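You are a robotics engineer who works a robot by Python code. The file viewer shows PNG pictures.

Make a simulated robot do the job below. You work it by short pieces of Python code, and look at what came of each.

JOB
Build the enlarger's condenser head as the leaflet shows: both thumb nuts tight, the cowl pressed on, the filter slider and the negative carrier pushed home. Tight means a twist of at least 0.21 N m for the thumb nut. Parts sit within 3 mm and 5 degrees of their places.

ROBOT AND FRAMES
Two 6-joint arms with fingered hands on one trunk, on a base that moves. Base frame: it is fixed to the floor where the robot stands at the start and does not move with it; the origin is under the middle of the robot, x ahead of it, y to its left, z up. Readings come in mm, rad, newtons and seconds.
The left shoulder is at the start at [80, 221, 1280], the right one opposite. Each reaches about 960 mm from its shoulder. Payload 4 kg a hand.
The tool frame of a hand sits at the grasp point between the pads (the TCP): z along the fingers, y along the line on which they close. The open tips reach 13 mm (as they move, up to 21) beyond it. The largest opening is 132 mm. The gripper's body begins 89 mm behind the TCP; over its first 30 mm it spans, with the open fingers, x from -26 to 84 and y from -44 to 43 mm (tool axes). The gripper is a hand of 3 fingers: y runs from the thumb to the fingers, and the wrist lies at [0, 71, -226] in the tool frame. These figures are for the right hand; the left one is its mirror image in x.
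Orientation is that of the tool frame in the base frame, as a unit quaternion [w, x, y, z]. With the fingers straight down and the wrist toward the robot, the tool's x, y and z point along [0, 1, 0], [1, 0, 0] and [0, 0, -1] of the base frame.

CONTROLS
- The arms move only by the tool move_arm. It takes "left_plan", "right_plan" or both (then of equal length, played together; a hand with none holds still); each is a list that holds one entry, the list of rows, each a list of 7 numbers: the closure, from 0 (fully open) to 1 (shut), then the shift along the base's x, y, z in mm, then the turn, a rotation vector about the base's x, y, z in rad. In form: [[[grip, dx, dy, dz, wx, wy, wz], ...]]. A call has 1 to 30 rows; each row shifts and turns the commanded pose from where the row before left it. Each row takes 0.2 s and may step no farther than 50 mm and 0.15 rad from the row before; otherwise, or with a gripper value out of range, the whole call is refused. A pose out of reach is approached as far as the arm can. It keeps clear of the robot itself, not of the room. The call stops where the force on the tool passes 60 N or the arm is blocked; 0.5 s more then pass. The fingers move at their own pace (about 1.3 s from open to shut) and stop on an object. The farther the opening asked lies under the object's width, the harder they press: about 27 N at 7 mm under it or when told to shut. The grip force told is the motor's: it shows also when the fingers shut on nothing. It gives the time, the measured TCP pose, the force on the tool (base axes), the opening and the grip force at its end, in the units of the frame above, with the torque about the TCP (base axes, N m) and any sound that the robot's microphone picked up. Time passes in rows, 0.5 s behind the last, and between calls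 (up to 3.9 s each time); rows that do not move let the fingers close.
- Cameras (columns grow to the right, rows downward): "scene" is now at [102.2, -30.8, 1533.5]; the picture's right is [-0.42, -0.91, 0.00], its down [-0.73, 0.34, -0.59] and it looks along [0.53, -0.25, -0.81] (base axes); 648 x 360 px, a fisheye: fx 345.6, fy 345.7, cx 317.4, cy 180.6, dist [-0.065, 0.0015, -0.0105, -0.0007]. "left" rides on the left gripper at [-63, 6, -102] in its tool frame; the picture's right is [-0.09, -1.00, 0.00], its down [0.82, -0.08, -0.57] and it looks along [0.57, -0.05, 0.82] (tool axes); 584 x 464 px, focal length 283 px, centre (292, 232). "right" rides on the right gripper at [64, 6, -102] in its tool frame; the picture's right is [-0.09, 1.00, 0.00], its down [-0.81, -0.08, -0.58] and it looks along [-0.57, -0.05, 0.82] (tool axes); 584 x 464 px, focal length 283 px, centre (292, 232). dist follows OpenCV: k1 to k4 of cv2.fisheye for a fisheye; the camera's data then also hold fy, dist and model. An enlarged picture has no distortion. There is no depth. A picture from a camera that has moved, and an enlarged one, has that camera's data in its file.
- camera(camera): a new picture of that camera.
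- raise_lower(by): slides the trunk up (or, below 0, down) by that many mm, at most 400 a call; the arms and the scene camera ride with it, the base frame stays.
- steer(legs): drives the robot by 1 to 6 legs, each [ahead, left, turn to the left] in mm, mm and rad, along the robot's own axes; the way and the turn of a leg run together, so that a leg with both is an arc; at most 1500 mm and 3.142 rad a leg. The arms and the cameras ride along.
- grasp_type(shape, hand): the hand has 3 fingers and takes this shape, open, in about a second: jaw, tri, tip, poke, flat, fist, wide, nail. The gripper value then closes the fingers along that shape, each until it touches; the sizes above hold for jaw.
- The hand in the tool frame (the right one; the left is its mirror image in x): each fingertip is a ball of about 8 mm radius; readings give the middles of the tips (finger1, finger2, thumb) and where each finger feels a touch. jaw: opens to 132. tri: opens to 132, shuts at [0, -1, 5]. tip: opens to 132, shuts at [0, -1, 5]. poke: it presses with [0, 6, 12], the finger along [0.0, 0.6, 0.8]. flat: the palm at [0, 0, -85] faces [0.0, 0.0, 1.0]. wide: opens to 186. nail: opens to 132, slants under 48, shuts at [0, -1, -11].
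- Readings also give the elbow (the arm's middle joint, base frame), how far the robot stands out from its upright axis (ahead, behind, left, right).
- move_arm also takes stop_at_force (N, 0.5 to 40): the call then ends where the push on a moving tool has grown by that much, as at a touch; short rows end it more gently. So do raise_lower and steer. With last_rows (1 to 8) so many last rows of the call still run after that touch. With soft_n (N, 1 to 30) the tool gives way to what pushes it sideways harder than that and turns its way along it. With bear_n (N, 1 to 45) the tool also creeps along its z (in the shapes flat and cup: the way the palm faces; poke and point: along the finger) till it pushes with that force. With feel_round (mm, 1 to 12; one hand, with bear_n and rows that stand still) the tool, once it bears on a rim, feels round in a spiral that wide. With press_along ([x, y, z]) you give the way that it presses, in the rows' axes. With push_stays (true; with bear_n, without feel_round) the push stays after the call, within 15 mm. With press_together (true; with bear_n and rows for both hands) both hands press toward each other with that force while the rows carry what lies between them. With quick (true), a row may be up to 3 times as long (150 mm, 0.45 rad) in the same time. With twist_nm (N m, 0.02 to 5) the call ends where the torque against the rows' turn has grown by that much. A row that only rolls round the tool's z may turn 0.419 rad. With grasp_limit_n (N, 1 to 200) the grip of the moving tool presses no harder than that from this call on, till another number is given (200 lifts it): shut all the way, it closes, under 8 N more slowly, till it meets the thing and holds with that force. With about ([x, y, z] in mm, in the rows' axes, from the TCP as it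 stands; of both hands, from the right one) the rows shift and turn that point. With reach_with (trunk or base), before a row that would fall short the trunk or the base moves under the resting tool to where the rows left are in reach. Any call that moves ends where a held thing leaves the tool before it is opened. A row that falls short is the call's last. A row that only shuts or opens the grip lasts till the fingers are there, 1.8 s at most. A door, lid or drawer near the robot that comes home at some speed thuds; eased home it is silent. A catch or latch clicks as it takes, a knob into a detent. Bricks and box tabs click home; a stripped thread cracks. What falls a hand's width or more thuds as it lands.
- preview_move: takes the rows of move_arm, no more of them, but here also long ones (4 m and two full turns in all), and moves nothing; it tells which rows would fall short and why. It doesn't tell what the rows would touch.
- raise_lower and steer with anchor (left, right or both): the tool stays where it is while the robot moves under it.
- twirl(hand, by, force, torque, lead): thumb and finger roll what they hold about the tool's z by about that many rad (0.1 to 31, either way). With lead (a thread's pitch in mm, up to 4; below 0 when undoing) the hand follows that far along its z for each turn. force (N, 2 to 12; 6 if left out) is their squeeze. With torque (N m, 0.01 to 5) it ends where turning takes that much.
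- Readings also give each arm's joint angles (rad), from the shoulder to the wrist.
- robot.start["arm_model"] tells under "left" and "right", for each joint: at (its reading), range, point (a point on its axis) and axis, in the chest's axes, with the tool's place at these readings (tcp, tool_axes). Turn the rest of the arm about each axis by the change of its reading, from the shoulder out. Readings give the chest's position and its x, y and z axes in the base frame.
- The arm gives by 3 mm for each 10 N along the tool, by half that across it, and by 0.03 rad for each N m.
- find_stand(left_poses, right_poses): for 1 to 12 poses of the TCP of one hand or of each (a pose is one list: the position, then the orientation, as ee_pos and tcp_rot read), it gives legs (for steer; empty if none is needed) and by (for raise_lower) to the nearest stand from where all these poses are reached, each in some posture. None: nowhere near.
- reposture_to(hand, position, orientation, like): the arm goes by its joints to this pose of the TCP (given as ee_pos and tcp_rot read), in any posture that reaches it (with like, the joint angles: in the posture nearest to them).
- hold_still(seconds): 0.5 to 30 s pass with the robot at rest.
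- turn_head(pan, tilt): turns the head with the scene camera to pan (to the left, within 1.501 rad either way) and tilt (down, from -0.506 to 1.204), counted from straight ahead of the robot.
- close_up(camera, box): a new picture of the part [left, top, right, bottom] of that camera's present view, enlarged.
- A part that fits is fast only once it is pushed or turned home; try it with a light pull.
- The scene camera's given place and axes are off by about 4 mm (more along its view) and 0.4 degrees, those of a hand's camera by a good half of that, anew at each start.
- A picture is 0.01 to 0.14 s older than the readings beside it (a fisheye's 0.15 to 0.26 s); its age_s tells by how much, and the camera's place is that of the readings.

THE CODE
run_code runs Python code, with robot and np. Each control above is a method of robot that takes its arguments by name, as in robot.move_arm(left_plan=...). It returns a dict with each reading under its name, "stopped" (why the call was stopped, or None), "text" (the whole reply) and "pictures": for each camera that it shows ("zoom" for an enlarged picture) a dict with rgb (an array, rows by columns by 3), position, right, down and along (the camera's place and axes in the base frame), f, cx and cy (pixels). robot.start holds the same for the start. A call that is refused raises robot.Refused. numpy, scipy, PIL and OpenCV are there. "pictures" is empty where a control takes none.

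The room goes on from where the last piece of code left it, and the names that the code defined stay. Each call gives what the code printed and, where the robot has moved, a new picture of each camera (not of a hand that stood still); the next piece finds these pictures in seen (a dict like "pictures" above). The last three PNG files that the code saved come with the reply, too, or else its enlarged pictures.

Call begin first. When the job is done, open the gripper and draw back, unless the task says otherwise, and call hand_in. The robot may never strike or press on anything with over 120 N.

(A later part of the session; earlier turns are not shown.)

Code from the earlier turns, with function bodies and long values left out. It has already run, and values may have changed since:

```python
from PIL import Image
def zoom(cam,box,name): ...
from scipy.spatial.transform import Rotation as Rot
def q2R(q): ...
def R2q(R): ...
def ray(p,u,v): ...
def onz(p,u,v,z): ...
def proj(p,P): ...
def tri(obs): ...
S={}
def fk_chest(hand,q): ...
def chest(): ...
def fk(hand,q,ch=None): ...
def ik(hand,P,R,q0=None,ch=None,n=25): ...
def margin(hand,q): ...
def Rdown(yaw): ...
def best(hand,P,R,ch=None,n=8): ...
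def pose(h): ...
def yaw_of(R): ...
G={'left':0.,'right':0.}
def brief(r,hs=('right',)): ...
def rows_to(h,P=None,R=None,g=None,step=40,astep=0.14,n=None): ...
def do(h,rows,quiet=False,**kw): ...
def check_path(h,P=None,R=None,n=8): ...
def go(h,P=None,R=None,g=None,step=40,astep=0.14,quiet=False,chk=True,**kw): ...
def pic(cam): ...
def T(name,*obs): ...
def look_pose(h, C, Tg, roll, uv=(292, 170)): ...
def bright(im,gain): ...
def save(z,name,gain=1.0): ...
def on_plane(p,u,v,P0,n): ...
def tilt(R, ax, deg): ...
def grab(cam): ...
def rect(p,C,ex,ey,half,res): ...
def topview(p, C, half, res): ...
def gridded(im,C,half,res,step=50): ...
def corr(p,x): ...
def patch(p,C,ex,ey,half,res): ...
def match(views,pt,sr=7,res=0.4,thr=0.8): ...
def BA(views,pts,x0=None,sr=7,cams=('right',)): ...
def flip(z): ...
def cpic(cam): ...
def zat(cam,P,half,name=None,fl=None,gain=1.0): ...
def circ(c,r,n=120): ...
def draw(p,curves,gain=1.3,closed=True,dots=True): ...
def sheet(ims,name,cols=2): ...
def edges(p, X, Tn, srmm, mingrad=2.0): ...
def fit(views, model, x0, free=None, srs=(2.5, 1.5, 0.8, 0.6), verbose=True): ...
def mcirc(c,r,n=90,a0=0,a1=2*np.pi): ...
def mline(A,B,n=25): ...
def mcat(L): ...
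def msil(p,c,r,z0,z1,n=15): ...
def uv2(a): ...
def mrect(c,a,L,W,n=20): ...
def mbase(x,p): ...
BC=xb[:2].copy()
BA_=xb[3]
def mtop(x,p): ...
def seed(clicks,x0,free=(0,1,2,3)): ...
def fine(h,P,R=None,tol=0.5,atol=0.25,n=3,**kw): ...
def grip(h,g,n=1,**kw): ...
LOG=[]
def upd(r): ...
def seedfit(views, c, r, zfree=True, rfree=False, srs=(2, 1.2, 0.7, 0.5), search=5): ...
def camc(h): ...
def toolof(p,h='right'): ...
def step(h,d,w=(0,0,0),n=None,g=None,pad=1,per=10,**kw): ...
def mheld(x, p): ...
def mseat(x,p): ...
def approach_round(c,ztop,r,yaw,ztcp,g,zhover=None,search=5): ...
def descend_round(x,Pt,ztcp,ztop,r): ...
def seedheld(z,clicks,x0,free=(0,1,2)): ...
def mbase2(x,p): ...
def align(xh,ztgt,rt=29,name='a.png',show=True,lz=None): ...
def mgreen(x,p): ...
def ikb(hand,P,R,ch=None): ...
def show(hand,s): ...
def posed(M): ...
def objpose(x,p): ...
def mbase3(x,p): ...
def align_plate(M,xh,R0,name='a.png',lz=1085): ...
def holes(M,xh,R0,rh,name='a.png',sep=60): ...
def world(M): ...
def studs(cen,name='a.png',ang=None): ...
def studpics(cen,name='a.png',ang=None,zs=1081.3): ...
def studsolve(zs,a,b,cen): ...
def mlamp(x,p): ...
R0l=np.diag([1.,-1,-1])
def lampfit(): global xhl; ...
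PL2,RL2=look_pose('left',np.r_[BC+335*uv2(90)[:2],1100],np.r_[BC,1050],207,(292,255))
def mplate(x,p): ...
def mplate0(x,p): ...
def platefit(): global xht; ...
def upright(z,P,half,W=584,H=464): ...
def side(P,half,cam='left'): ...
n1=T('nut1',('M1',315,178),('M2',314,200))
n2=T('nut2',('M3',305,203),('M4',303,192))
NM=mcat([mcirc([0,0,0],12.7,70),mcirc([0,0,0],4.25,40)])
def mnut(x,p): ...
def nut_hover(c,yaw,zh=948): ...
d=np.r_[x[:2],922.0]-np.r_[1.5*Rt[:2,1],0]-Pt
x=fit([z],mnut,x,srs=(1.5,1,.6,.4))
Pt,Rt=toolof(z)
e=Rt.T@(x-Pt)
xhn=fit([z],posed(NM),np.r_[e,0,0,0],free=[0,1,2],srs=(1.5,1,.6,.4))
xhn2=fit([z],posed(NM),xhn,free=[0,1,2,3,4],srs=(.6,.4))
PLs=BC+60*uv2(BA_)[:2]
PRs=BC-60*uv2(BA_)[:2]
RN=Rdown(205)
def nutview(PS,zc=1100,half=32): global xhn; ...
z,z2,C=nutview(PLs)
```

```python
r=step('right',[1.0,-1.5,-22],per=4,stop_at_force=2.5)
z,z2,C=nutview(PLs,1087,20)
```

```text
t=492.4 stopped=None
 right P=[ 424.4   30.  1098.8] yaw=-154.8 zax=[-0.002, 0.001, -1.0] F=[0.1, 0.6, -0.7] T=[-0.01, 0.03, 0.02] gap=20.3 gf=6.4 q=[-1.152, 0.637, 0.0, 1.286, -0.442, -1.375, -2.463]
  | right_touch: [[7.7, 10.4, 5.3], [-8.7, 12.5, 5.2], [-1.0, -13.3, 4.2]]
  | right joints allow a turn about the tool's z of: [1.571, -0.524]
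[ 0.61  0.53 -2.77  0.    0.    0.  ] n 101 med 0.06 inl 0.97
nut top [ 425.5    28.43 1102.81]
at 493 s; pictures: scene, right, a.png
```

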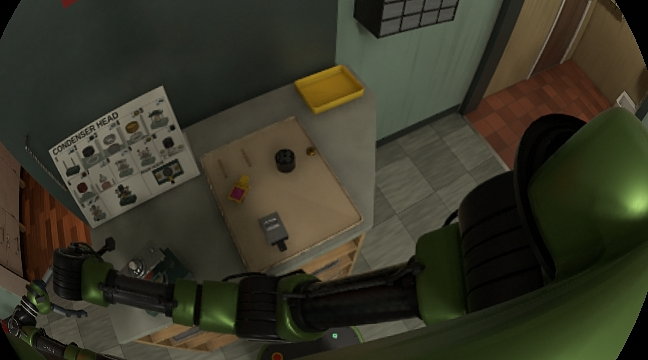

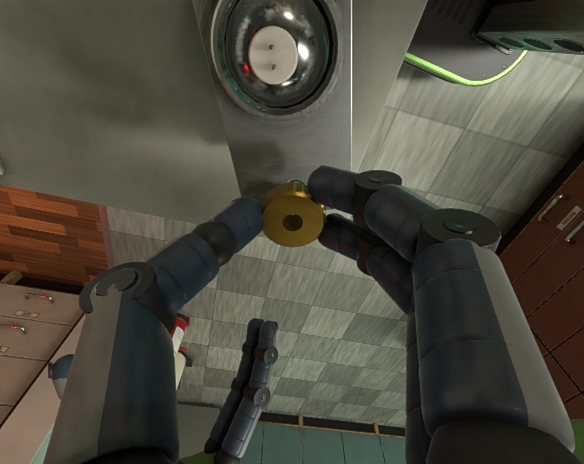

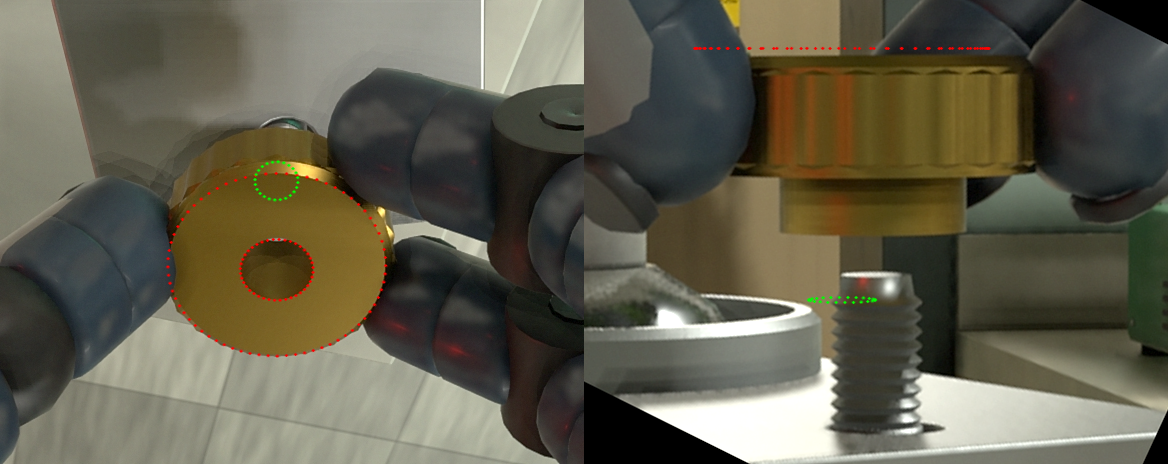

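```python
PL3,RL3=look_pose('left',np.r_[BC+345*uv2(125)[:2],1100],np.r_[BC,1060],195,(292,225))
print(PL3,check_path('left',PL3,RL3))
print(robot.preview_move(left_plan=[rows_to('left',PL3,RL3,step=30,astep=0.1)])['text'])
zA=z2
r=go('left',PL3,RL3,step=20,astep=0.1); upd(robot.hold_still(seconds=0.5))
zB=side(np.r_[PLs,1087],20)
sheet([bright(zA['rgb'],1.3),bright(zB['rgb'],1.3)],'a.png')
```

```text
[ 320.49  162.35 1082.5 ] (True, np.float64(0.21258994329256886), array([ 1.52, -0.08,  0.  ,  1.92, -1.82,  1.71, -0.5 ]))
every row is in reach
left fingertips at the last pose, as now bent (base frame): [[261.0, 133.0, 1048.0], [264.0, 117.0, 1065.0], [384.0, 195.0, 1105.0]]
t=495.0 stopped=None
 left P=[ 321.   161.6 1082.8] yaw=-150.3 zax=[0.556, -0.546, -0.627] F=[-0.7, -0.3, 0.8] T=[0.0, -0.02, -0.01] gap=132.1 gf=0.0 q=[1.529, -0.075, 0.0, 1.923, -1.819, 1.717, -0.494]
  | right_touch: [[7.0, 10.9, 4.5], [-7.4, 13.0, 4.2], [-2.0, -14.0, 4.3]]
  | left joints allow a turn about the tool's z of: [0.698, -1.745]
at 496 s; pictures: scene, left, a.png
```

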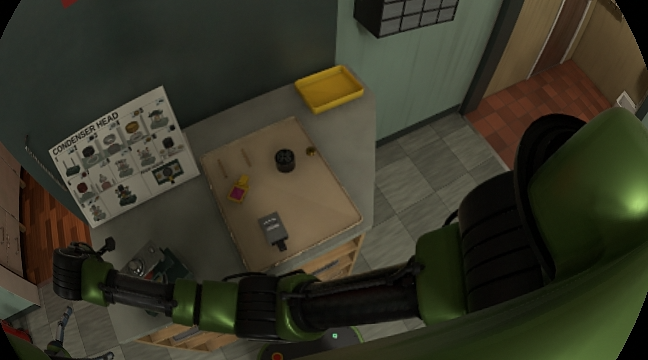

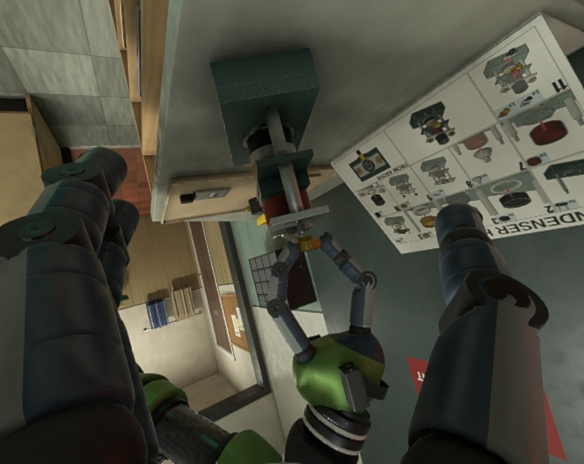

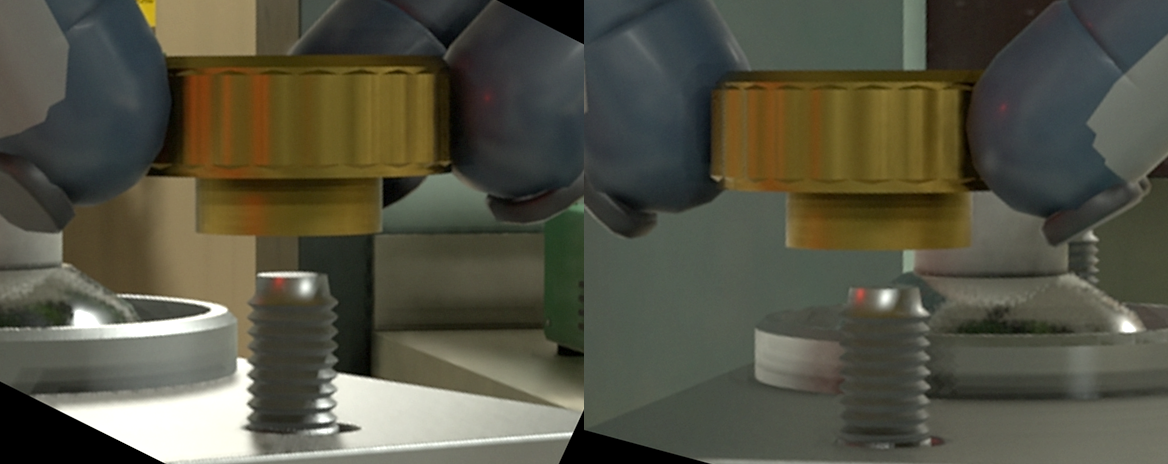

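```python
r=step('right',[-0.3,-0.3,-12],per=1.0,stop_at_force=2.5)
r=do('right',[[1.0,0,0,0,0,0,0]]*6,bear_n=2.5,soft_n=1.0)
zB=side(np.r_[PLs,1082],22); z=zat('right',np.r_[PLs,1090],28,fl=False)
sheet([bright(z['rgb'],1.4),bright(zB['rgb'],1.3)],'a.png')
```

```text
t=498.6 stopped=None
 right P=[ 423.6   28.5 1088.1] yaw=-154.9 zax=[-0.002, 0.001, -1.0] F=[0.5, -0.6, -0.5] T=[-0.04, 0.01, 0.0] gap=20.4 gf=6.9 q=[-1.152, 0.63, 0.0, 1.262, -0.445, -1.347, -2.45]
  | right_touch: [[6.6, 10.6, 5.2], [-7.1, 13.2, 4.9], [-1.2, -13.1, 3.8]]
  | right joints allow a turn about the tool's z of: [1.571, -0.524]
t=500.0 stopped=None
 right P=[ 424.6   28.2 1086.3] yaw=-154.9 zax=[-0.002, 0.004, -1.0] F=[0.9, 0.0, 2.5] T=[-0.02, 0.02, -0.01] gap=20.6 gf=9.0 q=[-1.152, 0.63, 0.0, 1.262, -0.443, -1.344, -2.449]
  | right_touch: [[6.8, 11.8, 4.9], [-7.9, 13.3, 4.7], [-1.3, -12.6, 3.8]]
  | right joints allow a turn about the tool's z of: [1.571, -0.524]
at 500 s; pictures: scene, right, a.png
```

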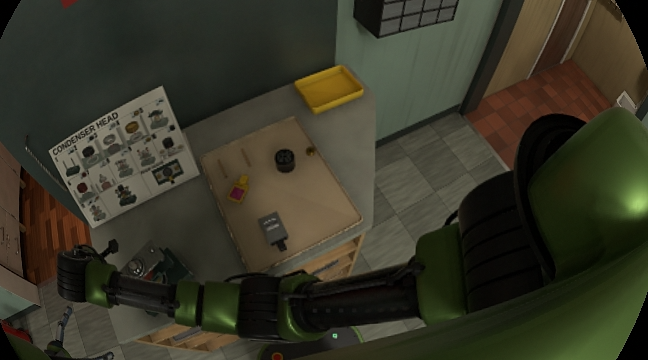

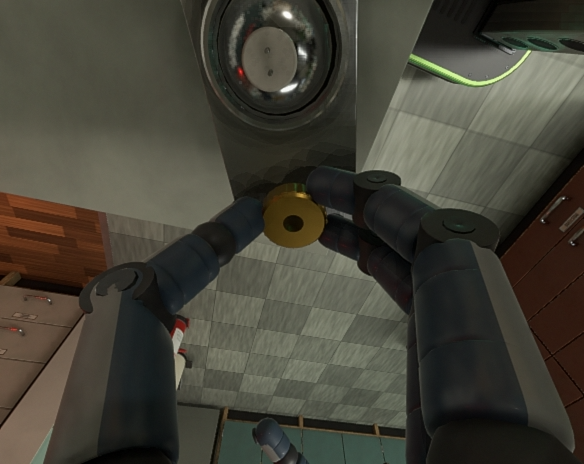

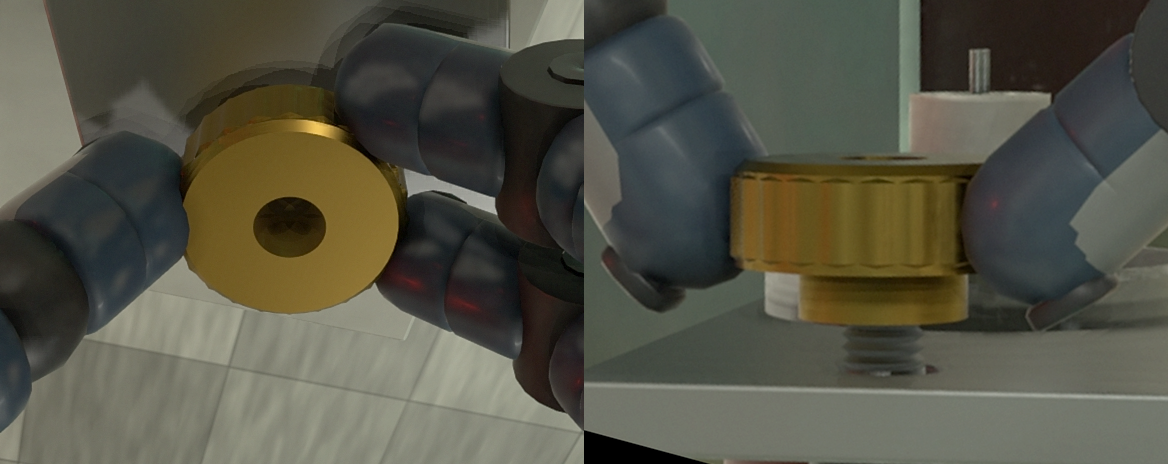

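```python
r=upd(robot.twirl(hand='right',by=3.0,lead=1.5,torque=0.12,force=7)); brief(r)
zB=side(np.r_[PLs,1082],22); z=zat('right',np.r_[PLs,1090],28,fl=False)
sheet([bright(z['rgb'],1.4),bright(zB['rgb'],1.3)],'a.png')
```

```text
t=520.7 stopped=None
 right P=[ 424.    30.5 1085.4] yaw=152.8 zax=[-0.006, -0.001, -1.0] F=[0.4, 0.7, -0.1] T=[0.0, 0.0, -0.02] gap=30.8 gf=0.1 q=[-1.19, 0.836, 0.0, 0.885, -0.702, -1.747, -1.597]
  | fingers rolled: 3.002
  | strokes: 3
at 521 s; pictures: scene, right, a.png
```

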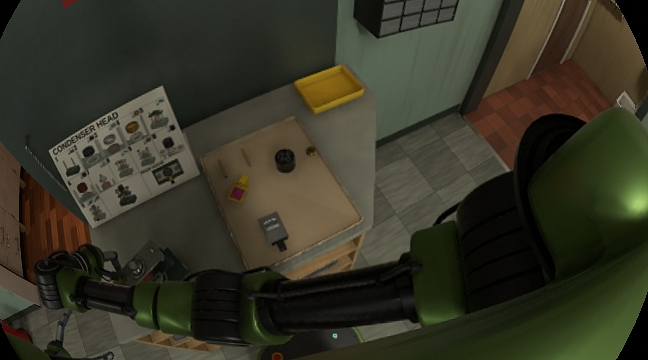

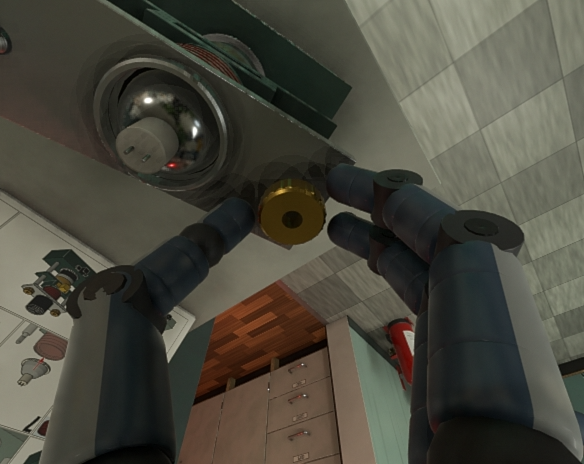

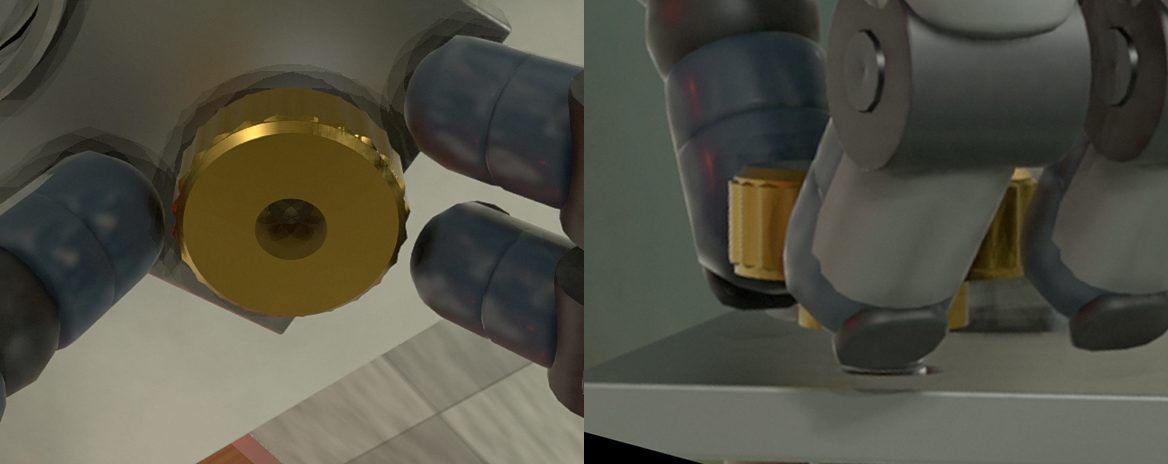

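```python
def recentre(ztool=0.0):
    upd(robot.hold_still(seconds=0.5))
    z=zat('right',pose('right')[0],26,fl=False); Pt,Rt=toolof(z)
    x=seedfit([z],Pt+Rt@[0,1.2,-1.5],4.25,zfree=False,search=3)[:3]
    x=fit([z],mnut,x,srs=(.8,.6,.4),verbose=False); e=Rt.T@(x-Pt); print('nut in tool',e,'world',x)
    return z,x,e,Pt,Rt
G['right']=0.78
z,x,e,Pt,Rt=recentre()
r=step('right',[0,0,1.8],quiet=True)
z,x,e,Pt,Rt=recentre()
r=upd(robot.twirl(hand='right',by=10.0,lead=1.5,torque=0.12,force=7)); brief(r)
z,x,e,Pt,Rt=recentre()
zB=side(np.r_[PLs,1078],22)
sheet([draw(z,[mnut(x,0)[0]],1.4),bright(zB['rgb'],1.3)],'a.png')
```

```text
[ 422.32   29.7  1088.53    4.25] n 90 med 0.08 inl 1.0
nut in tool [ 2.45  0.51 -3.45] world [ 421.66   28.69 1090.48]
[ 423.32   29.36 1089.09    4.25] n 90 med 0.04 inl 1.0
nut in tool [ 2.13  1.12 -2.4 ] world [ 423.02   28.91 1090.01]
t=587.4 stopped=None
 right P=[ 424.3   30.2 1082.4] yaw=142.7 zax=[-0.004, -0.004, -1.0] F=[-0.7, -0.4, 0.8] T=[0.01, -0.04, 0.0] gap=29.4 gf=0.0 q=[-1.187, 0.895, 0.0, 0.763, -0.689, -1.813, -1.422]
  | fingers rolled: 8.552
  | strokes: 8
[ 422.18   29.67 1085.49    4.25] n 90 med 0.12 inl 1.0
nut in tool [ 2.24  0.3  -4.04] world [ 421.07   28.46 1088.04]
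at 588 s; pictures: scene, right, a.png
```

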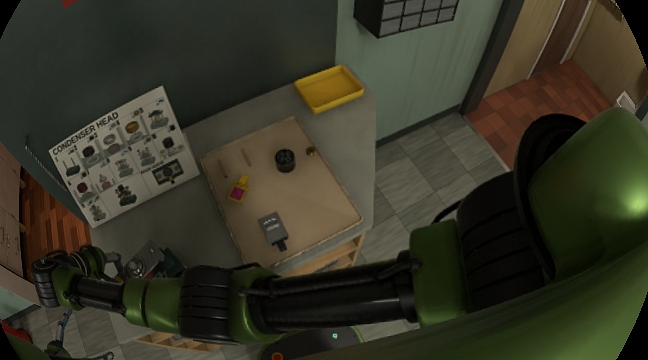

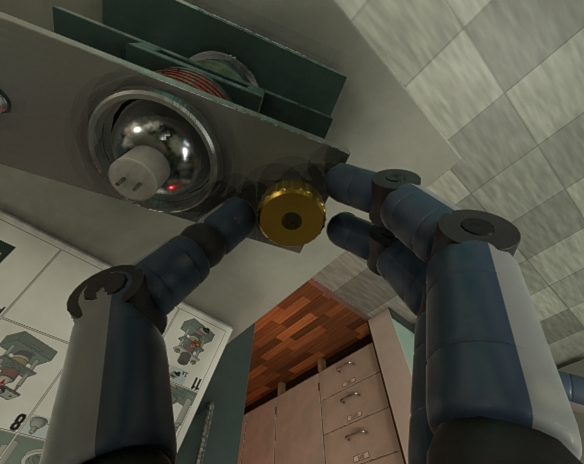

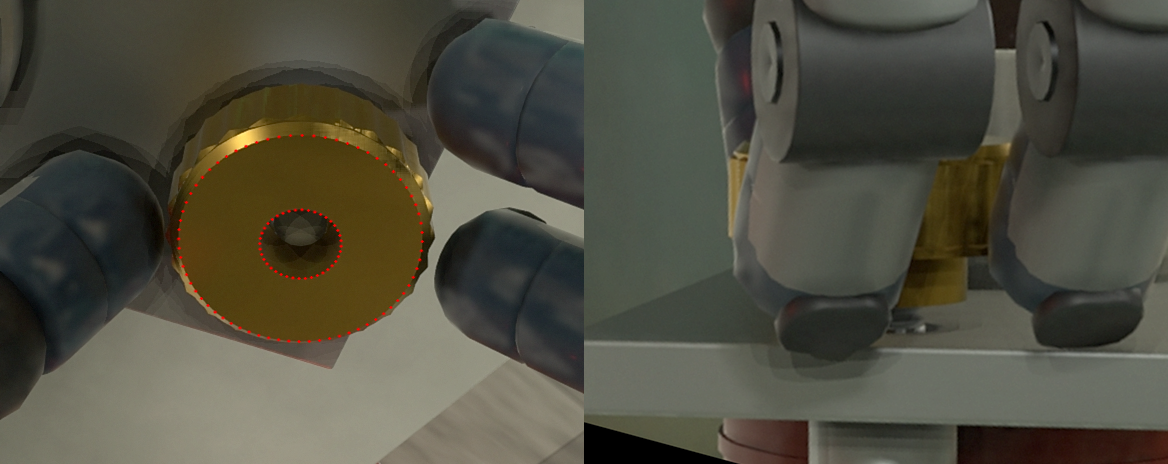

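```python
print([l for l in LOG if 'rolled' in l][-1].split('head pan')[-1], [l for l in [l for l in LOG if 'rolled' in l][-1].split('\n') if not l.startswith(('left','right'))])
NM=mcat([mcirc([0,0,0],13.05,70),mcirc([0,0,0],4.37,40)])
r=step('right',[0,0,2.2],quiet=True)
r=go('right',None,Rdown(205),astep=0.1,g=0.7,quiet=True)
z,x,e,Pt,Rt=recentre()
zB=side(np.r_[PLs,1078],22)
sheet([draw(z,[mnut(x,0)[0]],1.4),bright(zB['rgb'],1.3)],'a.png')
```

```text
, tilt: [-0.401, 1.051]
fingers rolled: 8.552
strokes: 8 ['time_s: 587.4', 'trunk travel left (down, up): [-775.0, 65.0]', 'robot x, y, heading: [41.6, -324.3, -0.005]', 'stands out: [443.0, 290.0, 624.0, 316.0]', 'chest position: [42.1, -316.9, 1522.0]', 'chest axes: [[1.0, 0.0001, -0.0012], [-0.0001, 1.0, -0.0023], [0.0012, 0.0023, 1.0]]', 'head pan, tilt: [-0.401, 1.051]', 'fingers rolled: 8.552', 'strokes: 8']
[ 422.69   30.01 1088.36    4.25] n 90 med 0.01 inl 1.0
nut in tool [0.61 0.2  0.68] world [ 422.21   31.39 1086.18]
at 592 s; pictures: scene, right, a.png
```

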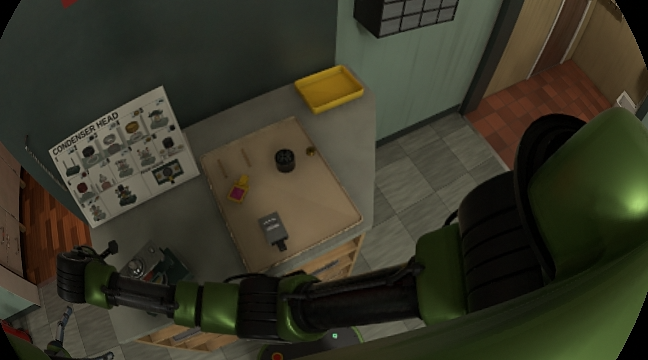

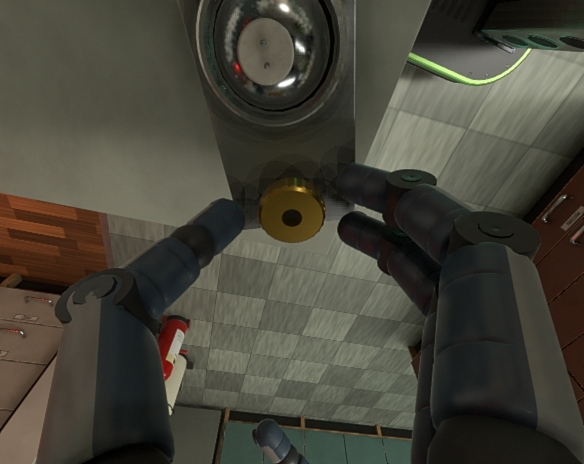

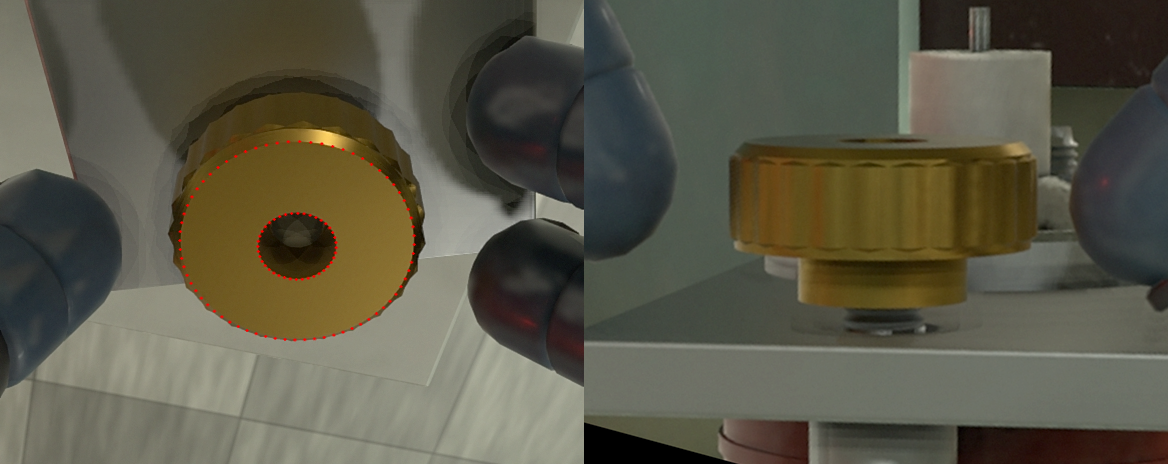

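```python
r=upd(robot.twirl(hand='right',by=7.0,lead=1.5,torque=0.08,force=7)); brief(r)
G['right']=0.78
z,x,e,Pt,Rt=recentre()
r=upd(robot.twirl(hand='right',by=6.0,lead=1.5,torque=0.08,force=7)); brief(r)
r=go('right',None,Rdown(205),astep=0.1,g=0.7,quiet=True) if S['right_finger_gap']>26 else None
z,x,e,Pt,Rt=recentre()
zB=side(np.r_[PLs,1078],22)
sheet([draw(z,[mnut(x,0)[0]],1.4),bright(zB['rgb'],1.3)],'a.png')
```

```text
t=643.0 stopped=None
 right P=[ 425.5   29.7 1084. ] yaw=162.9 zax=[0.008, 0.009, -1.0] F=[0.7, -0.7, -0.1] T=[0.01, 0.03, -0.01] gap=30.8 gf=0.1 q=[-1.192, 0.773, 0.0, 0.991, -0.703, -1.656, -1.747]
  | fingers rolled: 6.999
  | strokes: 7
[ 422.39   29.32 1084.79    4.25] n 90 med 0.06 inl 1.0
nut in tool [ 1.13  1.11 -0.31] world [ 422.7    30.1  1083.58]
t=694.5 stopped=None
 right P=[ 423.6   31.2 1082.8] yaw=178.4 zax=[0.032, -0.005, -0.999] F=[-0.3, 0.2, 0.9] T=[0.01, -0.02, 0.0] gap=34.0 gf=0.0 q=[-1.196, 0.71, 0.0, 1.098, -0.679, -1.525, -1.988]
  | right_touch: [[7.4, 24.4, 14.0], -, -]
  | fingers rolled: 6.004
  | strokes: 7
[ 422.9    29.51 1083.04    4.25] n 90 med 0.05 inl 1.0
nut in tool [ 0.48  0.41 -0.56] world [ 422.69   30.13 1082.1 ]
at 697 s; pictures: scene, right, a.png
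```

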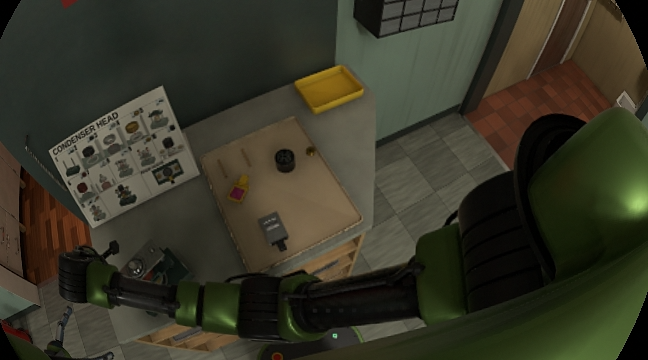

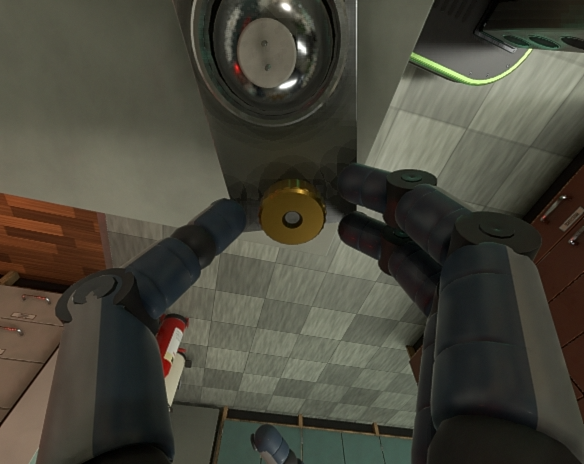

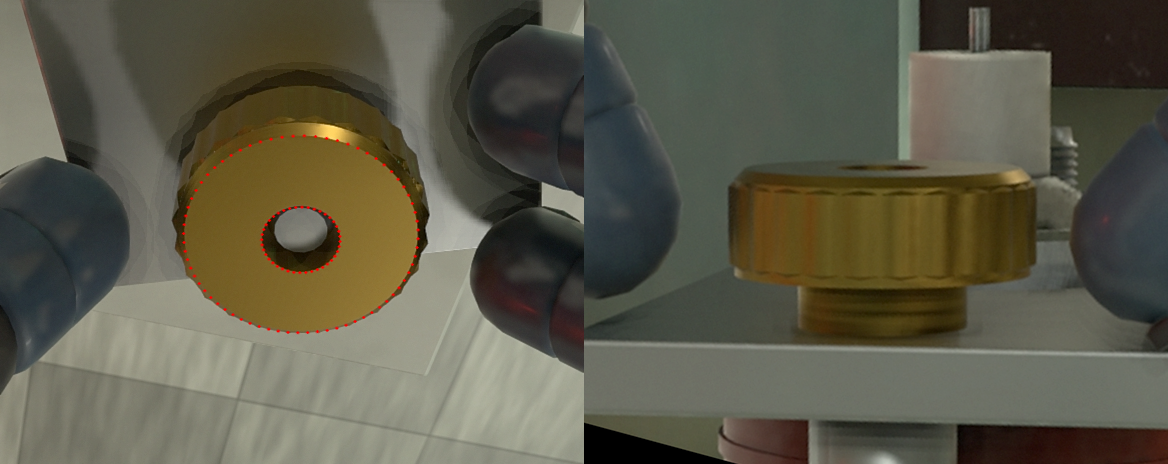

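```python
r=step('right',[0,0,60],per=8,stop_at_force=4,quiet=True)
r=go('right',[540,-220,1140],Rdown(185),step=25,quiet=True)
r=go('right',[640,-480,1040],Rdown(158),step=25,quiet=True)
print(check_path('right',[679,-557,921],Rdown(160)))
z,x,Pt,Rt=nut_hover(n2,159)
Image.fromarray(draw(z,[mnut(x,0)[0]])).save('a.png')
```

```text
(True, np.float64(0.3145167113418359), array([-0.02,  0.31,  0.  ,  1.28, -0.29, -0.95, -2.69]))
[ 679.9  -558.64  922.      4.25] n 88 med 0.1 inl 1.0
[ 680.17 -558.09  920.76] n 105 med 0.02 inl 0.94
in tool [-0.23  0.97 28.41]
at 709 s; pictures: scene, right, a.png
```

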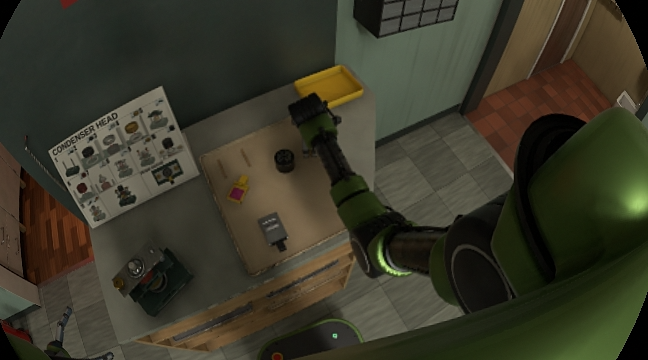

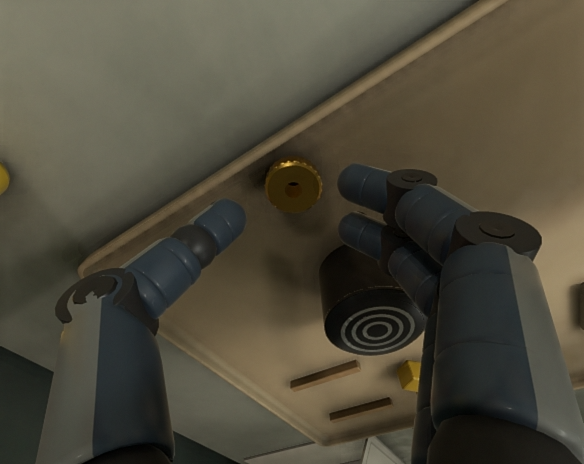

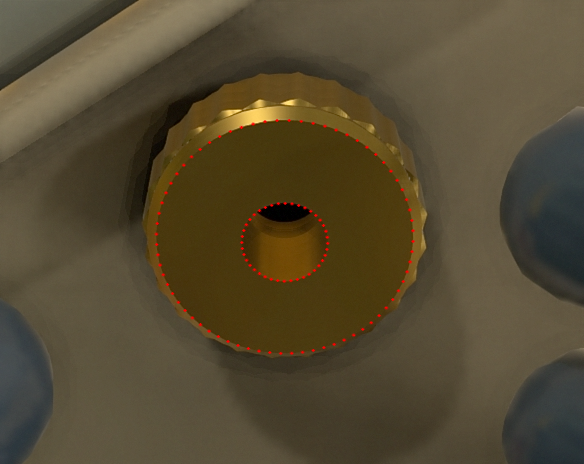

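```python
d=x+[0,0,0.4]-np.r_[1.2*Rt[:2,1],0]-Pt
r=step('right',[d[0],d[1],-12],[0,0,np.radians(4)],per=4,stop_at_force=3,quiet=True,pad=0,g=0.735)
r=step('right',[0,0,d[2]+12],per=3,stop_at_force=3)
z=zat('right',np.r_[x[:2],920],24,fl=False); x=fit([z],mnut,x,srs=(1.5,1,.6,.4)); Pt,Rt=toolof(z); e=Rt.T@(x-Pt); print('in tool',e)
assert abs(e[0])<2 and abs(e[1]-1.2)<2 and abs(e[2])<2
r=grip('right',1.0,2,grasp_limit_n=9)
r=step('right',[0,0,50],[0,0,np.radians(-7)],per=8)
z=zat('right',pose('right')[0],24,fl=False); z['tool']=toolof(z); z['R0']=R0l
xhn=fit([z],posed(NM),np.r_[e,0,0,0],free=[0,1,2],srs=(1.5,1,.6,.4))
Image.fromarray(draw(z,[posed(NM)(xhn,z)[0]])).save('a.png')
```

```text
t=712.1 stopped=None
 right P=[ 681.5 -558.7  920.8] yaw=163.1 zax=[0.004, -0.005, -1.0] F=[0.0, 0.6, -0.3] T=[0.01, 0.01, -0.02] gap=35.3 gf=0.1 q=[-0.007, 0.304, 0.0, 1.293, -0.246, -0.932, -2.763]
  | right joints allow a turn about the tool's z of: [2.094, -0.175]
[ 679.75 -557.63  920.74] n 103 med 0.02 inl 0.98
in tool [-0.13  1.61  0.82]
 grip 1.0 gap 22.1 gf 9.4 tips [[11.1, 16.3, 6.0], [-12.2, 18.9, 4.9], [-0.1, -17.9, 2.7]] F [1.1, 0.0, -0.8] P [681.5, -558.7, 920.7] ['right_touch: [[7.1, 12.9, 5.0], [-8.7, 14.0, 5.1], [-1.5, -12.2, 3.4]]'] None
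t=715.4 stopped=None
 right P=[ 680.4 -559.3  971.1] yaw=156.2 zax=[0.001, -0.009, -1.0] F=[-0.1, 0.6, -0.7] T=[0.03, -0.02, 0.0] gap=21.9 gf=8.9 q=[-0.024, 0.311, 0.0, 1.429, -0.319, -1.108, -2.653]
  | right_touch: [[6.7, 13.1, 4.4], [-8.7, 13.8, 5.2], [-1.9, -12.4, 3.3]]
  | right joints allow a turn about the tool's z of: [1.92, -0.175]
[-0.99  1.89  0.26  0.    0.    0.  ] n 99 med 0.08 inl 0.98
at 715 s; pictures: scene, right, a.png
```

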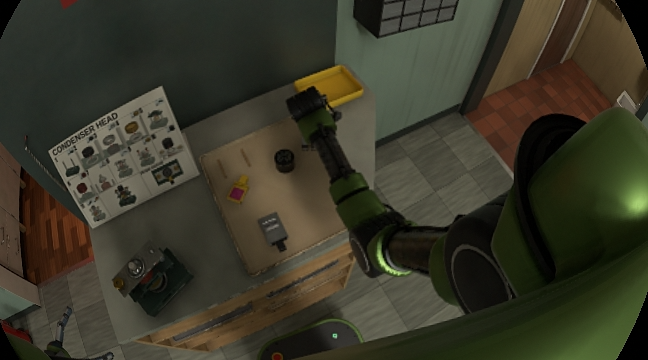

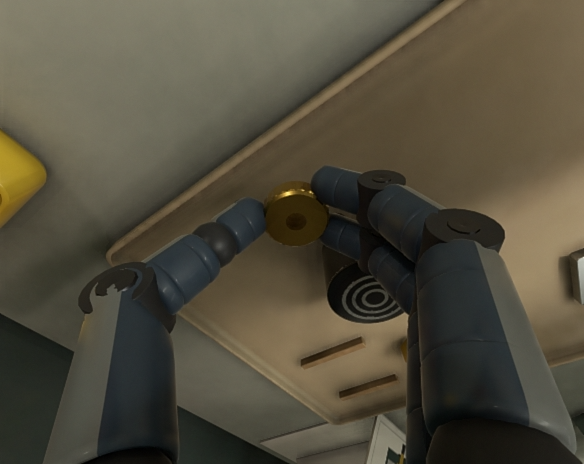

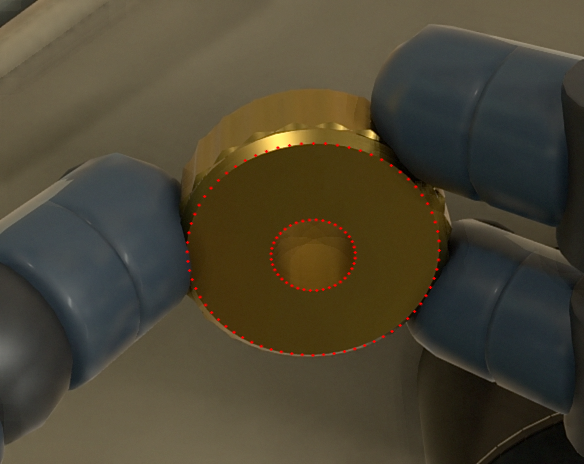

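```python
r=go('left',PL2,RL2,step=20,astep=0.1,quiet=True)
r=go('right',[620,-420,1080],Rdown(165),step=25,quiet=True)
r=go('right',[520,-180,1145],Rdown(190),step=25,quiet=True)
off=RN@np.r_[xhn[:2],0]
r=go('right',np.r_[PRs,1140]-off,RN,step=25,quiet=True)
r=go('right',np.r_[PRs,1124]-off,RN,step=6,stop_at_force=3)
z,z2,C=nutview(PRs)
```

```text
t=725.1 stopped=None
 right P=[ 477.5  -77.1 1123.7] yaw=-154.8 zax=[-0.001, 0.003, -1.0] F=[0.0, 0.4, 0.2] T=[-0.01, -0.03, 0.0] gap=21.5 gf=9.3 q=[-0.976, 0.478, 0.0, 1.632, -0.333, -1.485, -2.684]
  | right_touch: [[6.3, 11.6, 5.8], [-7.9, 14.2, 5.2], [-0.7, -13.2, 4.7]]
  | right joints allow a turn about the tool's z of: [1.047, -0.349]
[-0.76  1.21 -0.22  0.    0.    0.  ] n 107 med 0.04 inl 0.96
nut top [ 475.34  -76.76 1123.73]
at 726 s; pictures: scene, right, left, a.png
```

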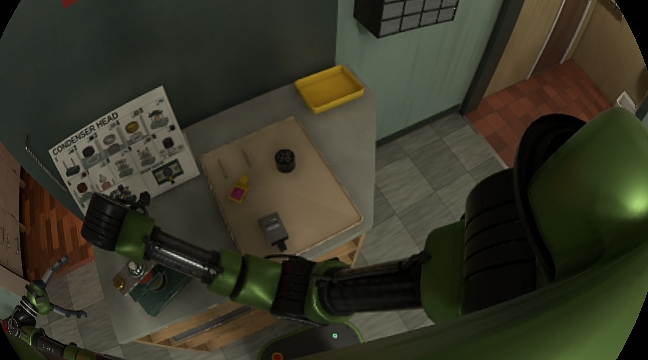

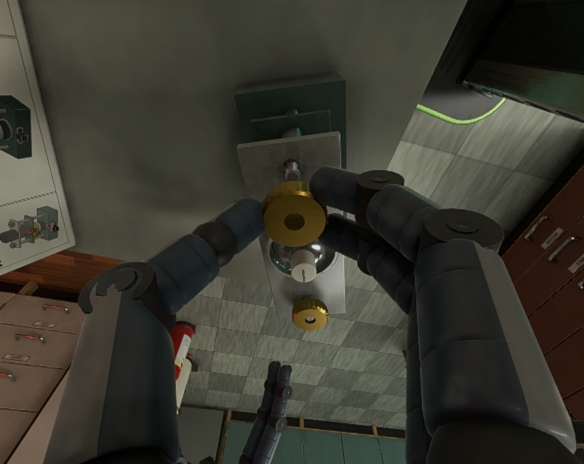

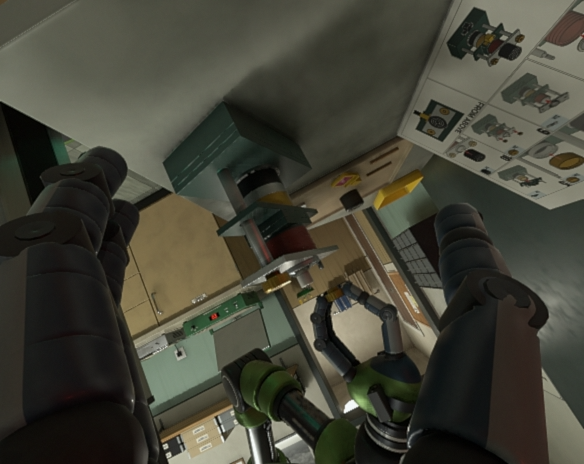

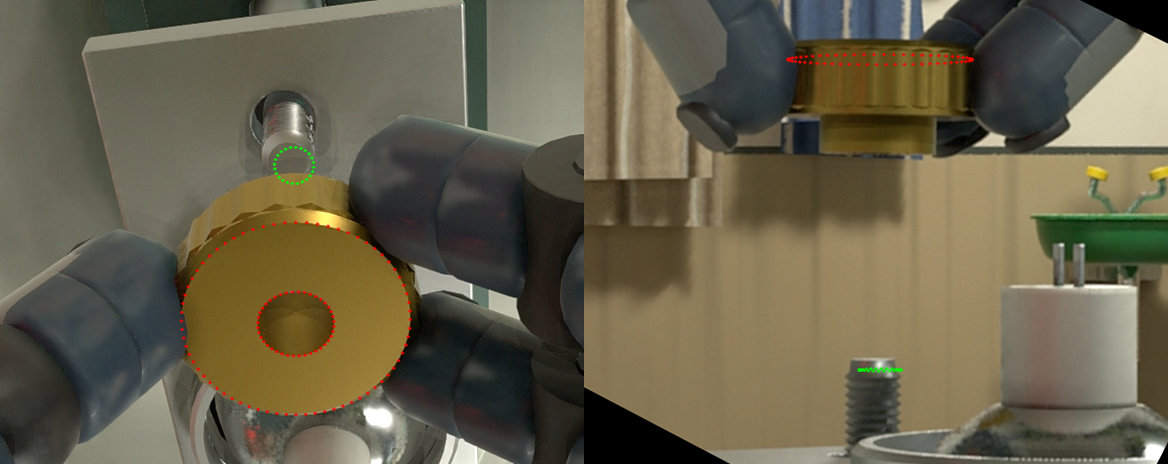

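```python
r=step('right',[0.8,-0.6,-23],per=4,stop_at_force=2.5)
z,z2,C=nutview(PRs,1087,20)
```

```text
t=727.3 stopped=None
 right P=[ 477.7  -77.4 1100.3] yaw=-154.8 zax=[-0.001, 0.003, -1.0] F=[0.3, 0.5, -0.3] T=[0.04, -0.03, 0.0] gap=21.5 gf=8.9 q=[-0.974, 0.456, 0.0, 1.597, -0.335, -1.431, -2.665]
  | right_touch: [[6.6, 11.3, 5.2], [-8.6, 14.4, 5.1], [-0.9, -13.6, 4.1]]
  | right joints allow a turn about the tool's z of: [1.222, -0.349]
[-0.79  1.19 -0.11  0.    0.    0.  ] n 105 med 0.04 inl 0.97
nut top [ 474.92  -77.2  1101.35]
at 728 s; pictures: scene, right, a.png
```

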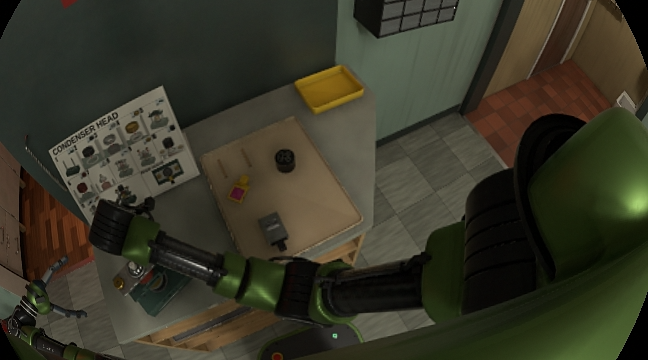

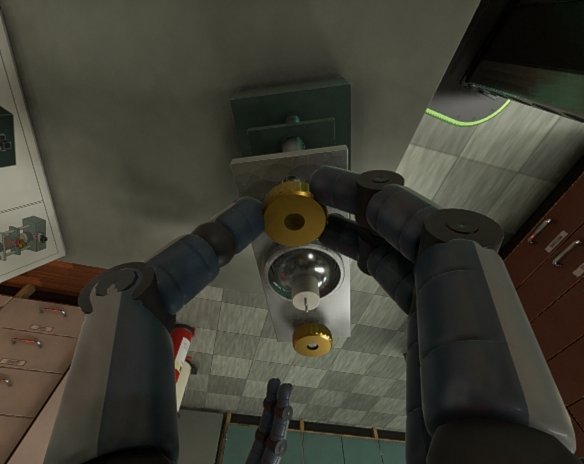

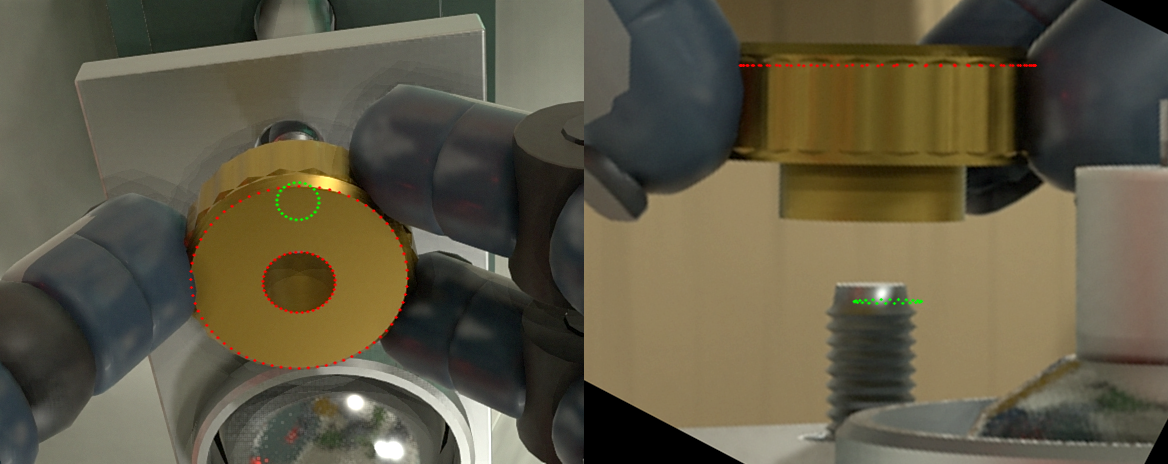

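```python
r=step('right',[0,0,-15],per=1.0,stop_at_force=2.5)
r=do('right',[[1.0,0,0,0,0,0,0]]*6,bear_n=2.5,soft_n=1.0)
zB=side(np.r_[PRs,1082],22); im0=bright(zB['rgb'],1.3)
P,R=pose('right')
if P[2]<1091:
    ab=(R@np.r_[xhn[:2],0]).tolist()
    r=do('right',[[1.0,0,0,-0.025,0,0,-0.1]]*6+[[1.0,0,0,0,0,0,0]],about=ab,twist_nm=0.1)
zB=side(np.r_[PRs,1082],22); z=zat('right',np.r_[PRs,1090],28,fl=False)
sheet([im0,bright(zB['rgb'],1.3),bright(z['rgb'],1.4)],'a.png',3)
```

```text
t=731.1 stopped=None
 right P=[ 477.2  -78.3 1086.6] yaw=-154.8 zax=[-0.001, 0.003, -1.0] F=[1.7, 0.6, 1.8] T=[0.0, 0.01, 0.01] gap=21.5 gf=9.2 q=[-0.974, 0.442, 0.0, 1.576, -0.337, -1.396, -2.653]
  | right_touch: [[6.6, 11.9, 5.4], [-7.1, 13.1, 4.6], [-1.3, -13.4, 3.7]]
  | right joints allow a turn about the tool's z of: [1.222, -0.349]
t=732.5 stopped=None
 right P=[ 477.5  -78.3 1086.4] yaw=-154.8 zax=[-0.001, 0.003, -1.0] F=[0.7, -0.2, 2.0] T=[0.01, -0.01, 0.0] gap=21.5 gf=9.6 q=[-0.974, 0.443, 0.0, 1.573, -0.337, -1.396, -2.653]
  | right_touch: [[7.1, 11.9, 4.8], [-8.1, 14.0, 4.8], [-0.8, -13.6, 3.4]]
  | right joints allow a turn about the tool's z of: [1.222, -0.349]
t=734.2 stopped=None
 right P=[ 476.7  -78.4 1085.6] yaw=170.6 zax=[0.0, 0.006, -1.0] F=[1.4, 0.3, 4.0] T=[0.0, 0.01, 0.01] gap=21.9 gf=9.5 q=[-1.026, 0.52, 0.0, 1.447, -0.639, -1.639, -2.103]
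  | right_touch: [[7.4, 12.0, 5.3], [-8.1, 13.4, 4.6], [-1.3, -12.9, 3.6]]
  | right joints allow a turn about the tool's z of: [0.698, -0.873]
at 734 s; pictures: scene, right, a.png
```

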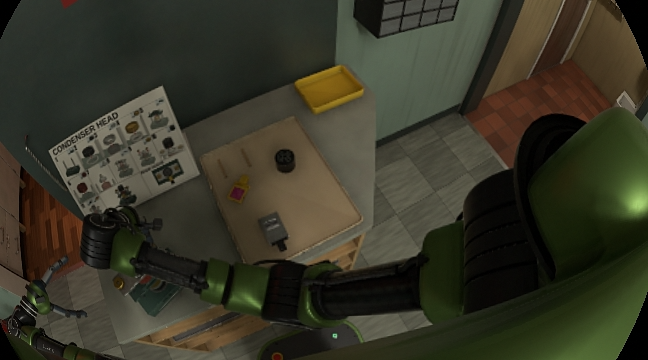

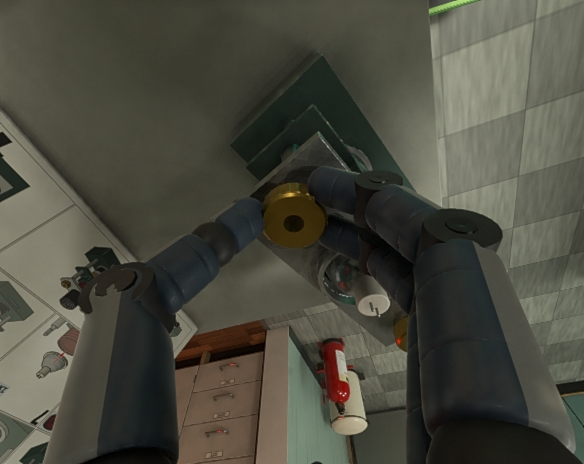

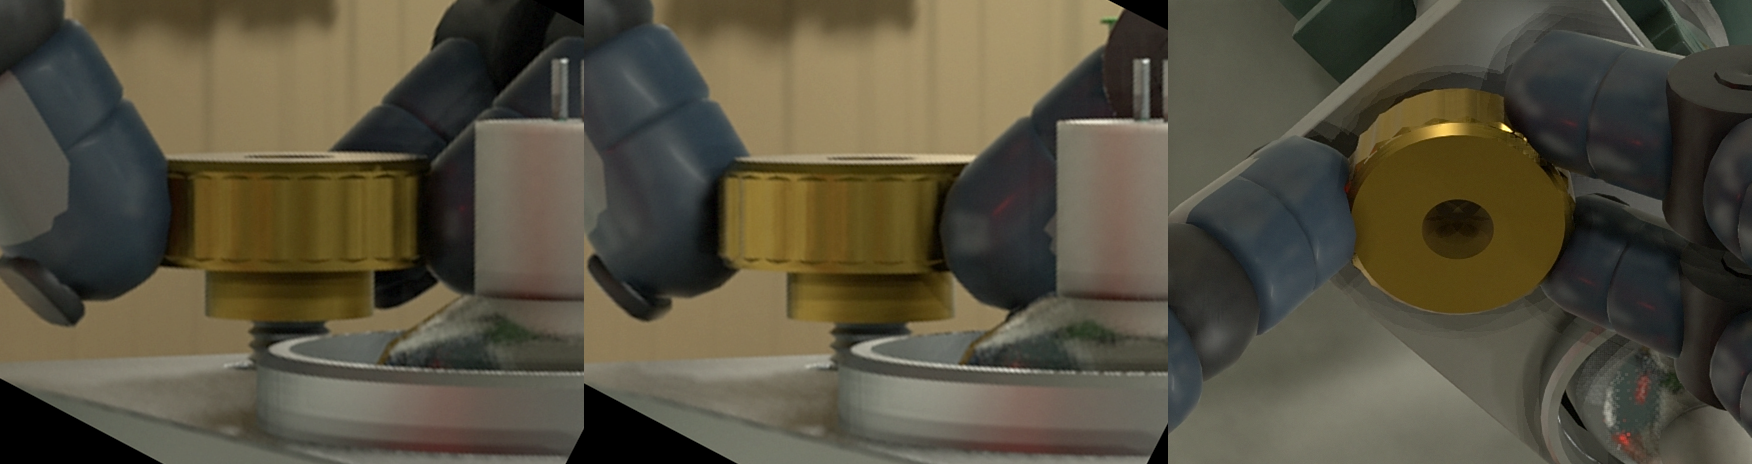

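```python
def nut_now():
    z=zat('right',pose('right')[0],26,fl=False); Pt,Rt=toolof(z)
    x=fit([z],mnut,Pt+Rt@NUTE[0],srs=(2,1.2,.7,.4),verbose=False); e=Rt.T@(x-Pt); return z,x,e,Pt,Rt
NUTE=[np.array([0,1.2,0.3])]
def back(y0,ztool=0.6):
    do('right',[[0.73,0,0,0,0,0,0]]*2,quiet=True)
    P,R=pose('right'); Rt_=Rdown(y0); w=Rot.from_matrix(Rt_@R.T).as_rotvec(); n=max(1,int(np.ceil(np.linalg.norm(w)/0.12)))
    do('right',[[0.73,0,0,0]+(w/n).tolist()]*n+[[0.73,0,0,0,0,0,0]],about=(R@[0,1.3,0]).tolist(),quiet=True)
    z,x,e,Pt,Rt=nut_now(); d=e-[0,1.3,ztool]
    assert np.linalg.norm(d)<4.5,(e,)
    if np.linalg.norm(d)>0.7:
        step('right',Rt@d*0.8,quiet=True); z,x,e,Pt,Rt=nut_now()
    return x,e,Rt
def stroke(y0,y1,tw=0.08,lim=9,rate=0.1,ztool=0.6):
    x,e,Rt=back(y0,ztool)
    do('right',[[1.0,0,0,0,0,0,0]]*2,grasp_limit_n=lim,quiet=True)
    a=np.radians(y0-y1); n=int(np.ceil(a/rate))
    r=do('right',[[1.0,0,0,-1.5*a/n/6.283,0,0,-a/n]]*n+[[1.0,0,0,0,0,0,0]],about=(Rt@np.r_[e[:2],0]).tolist(),twist_nm=tw,quiet=True)
    print('nut z %.1f'%x[2],e,'yaw %.1f'%(yaw_of(pose('right')[1])%360),'F',S['right_ft_force'],'T',S['right_ft_torque'],'gap',S['right_finger_gap'],r.get('stopped'))
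    return r
print(check_path('right',None,Rdown(216)))
for i in range(10):
    r=stroke(216,167)
    if r.get('stopped'): break
zB=side(np.r_[PRs,1082],22); z=zat('right',np.r_[PRs,1090],28,fl=False)
sheet([bright(zB['rgb'],1.3),bright(z['rgb'],1.4)],'a.png')
```

```text
(True, np.float64(0.1565275276969107), array([-0.95,  0.43,  0.  ,  1.59, -0.21, -1.35, -2.85]))
Traceback (most recent call last):
  File "code114", line 24, in <module>
    r=stroke(216,167)
  File "code114", line 16, in stroke
    x,e,Rt=back(y0,ztool)
           ~~~~^^^^^^^^^^
  File "code114", line 11, in back
    assert np.linalg.norm(d)<4.5,(e,)
           ^^^^^^^^^^^^^^^^^^^^^
AssertionError: (array([ 4.67,  0.18, -7.73]),)
at 738 s; pictures: scene, right, 863_zoom.png
```

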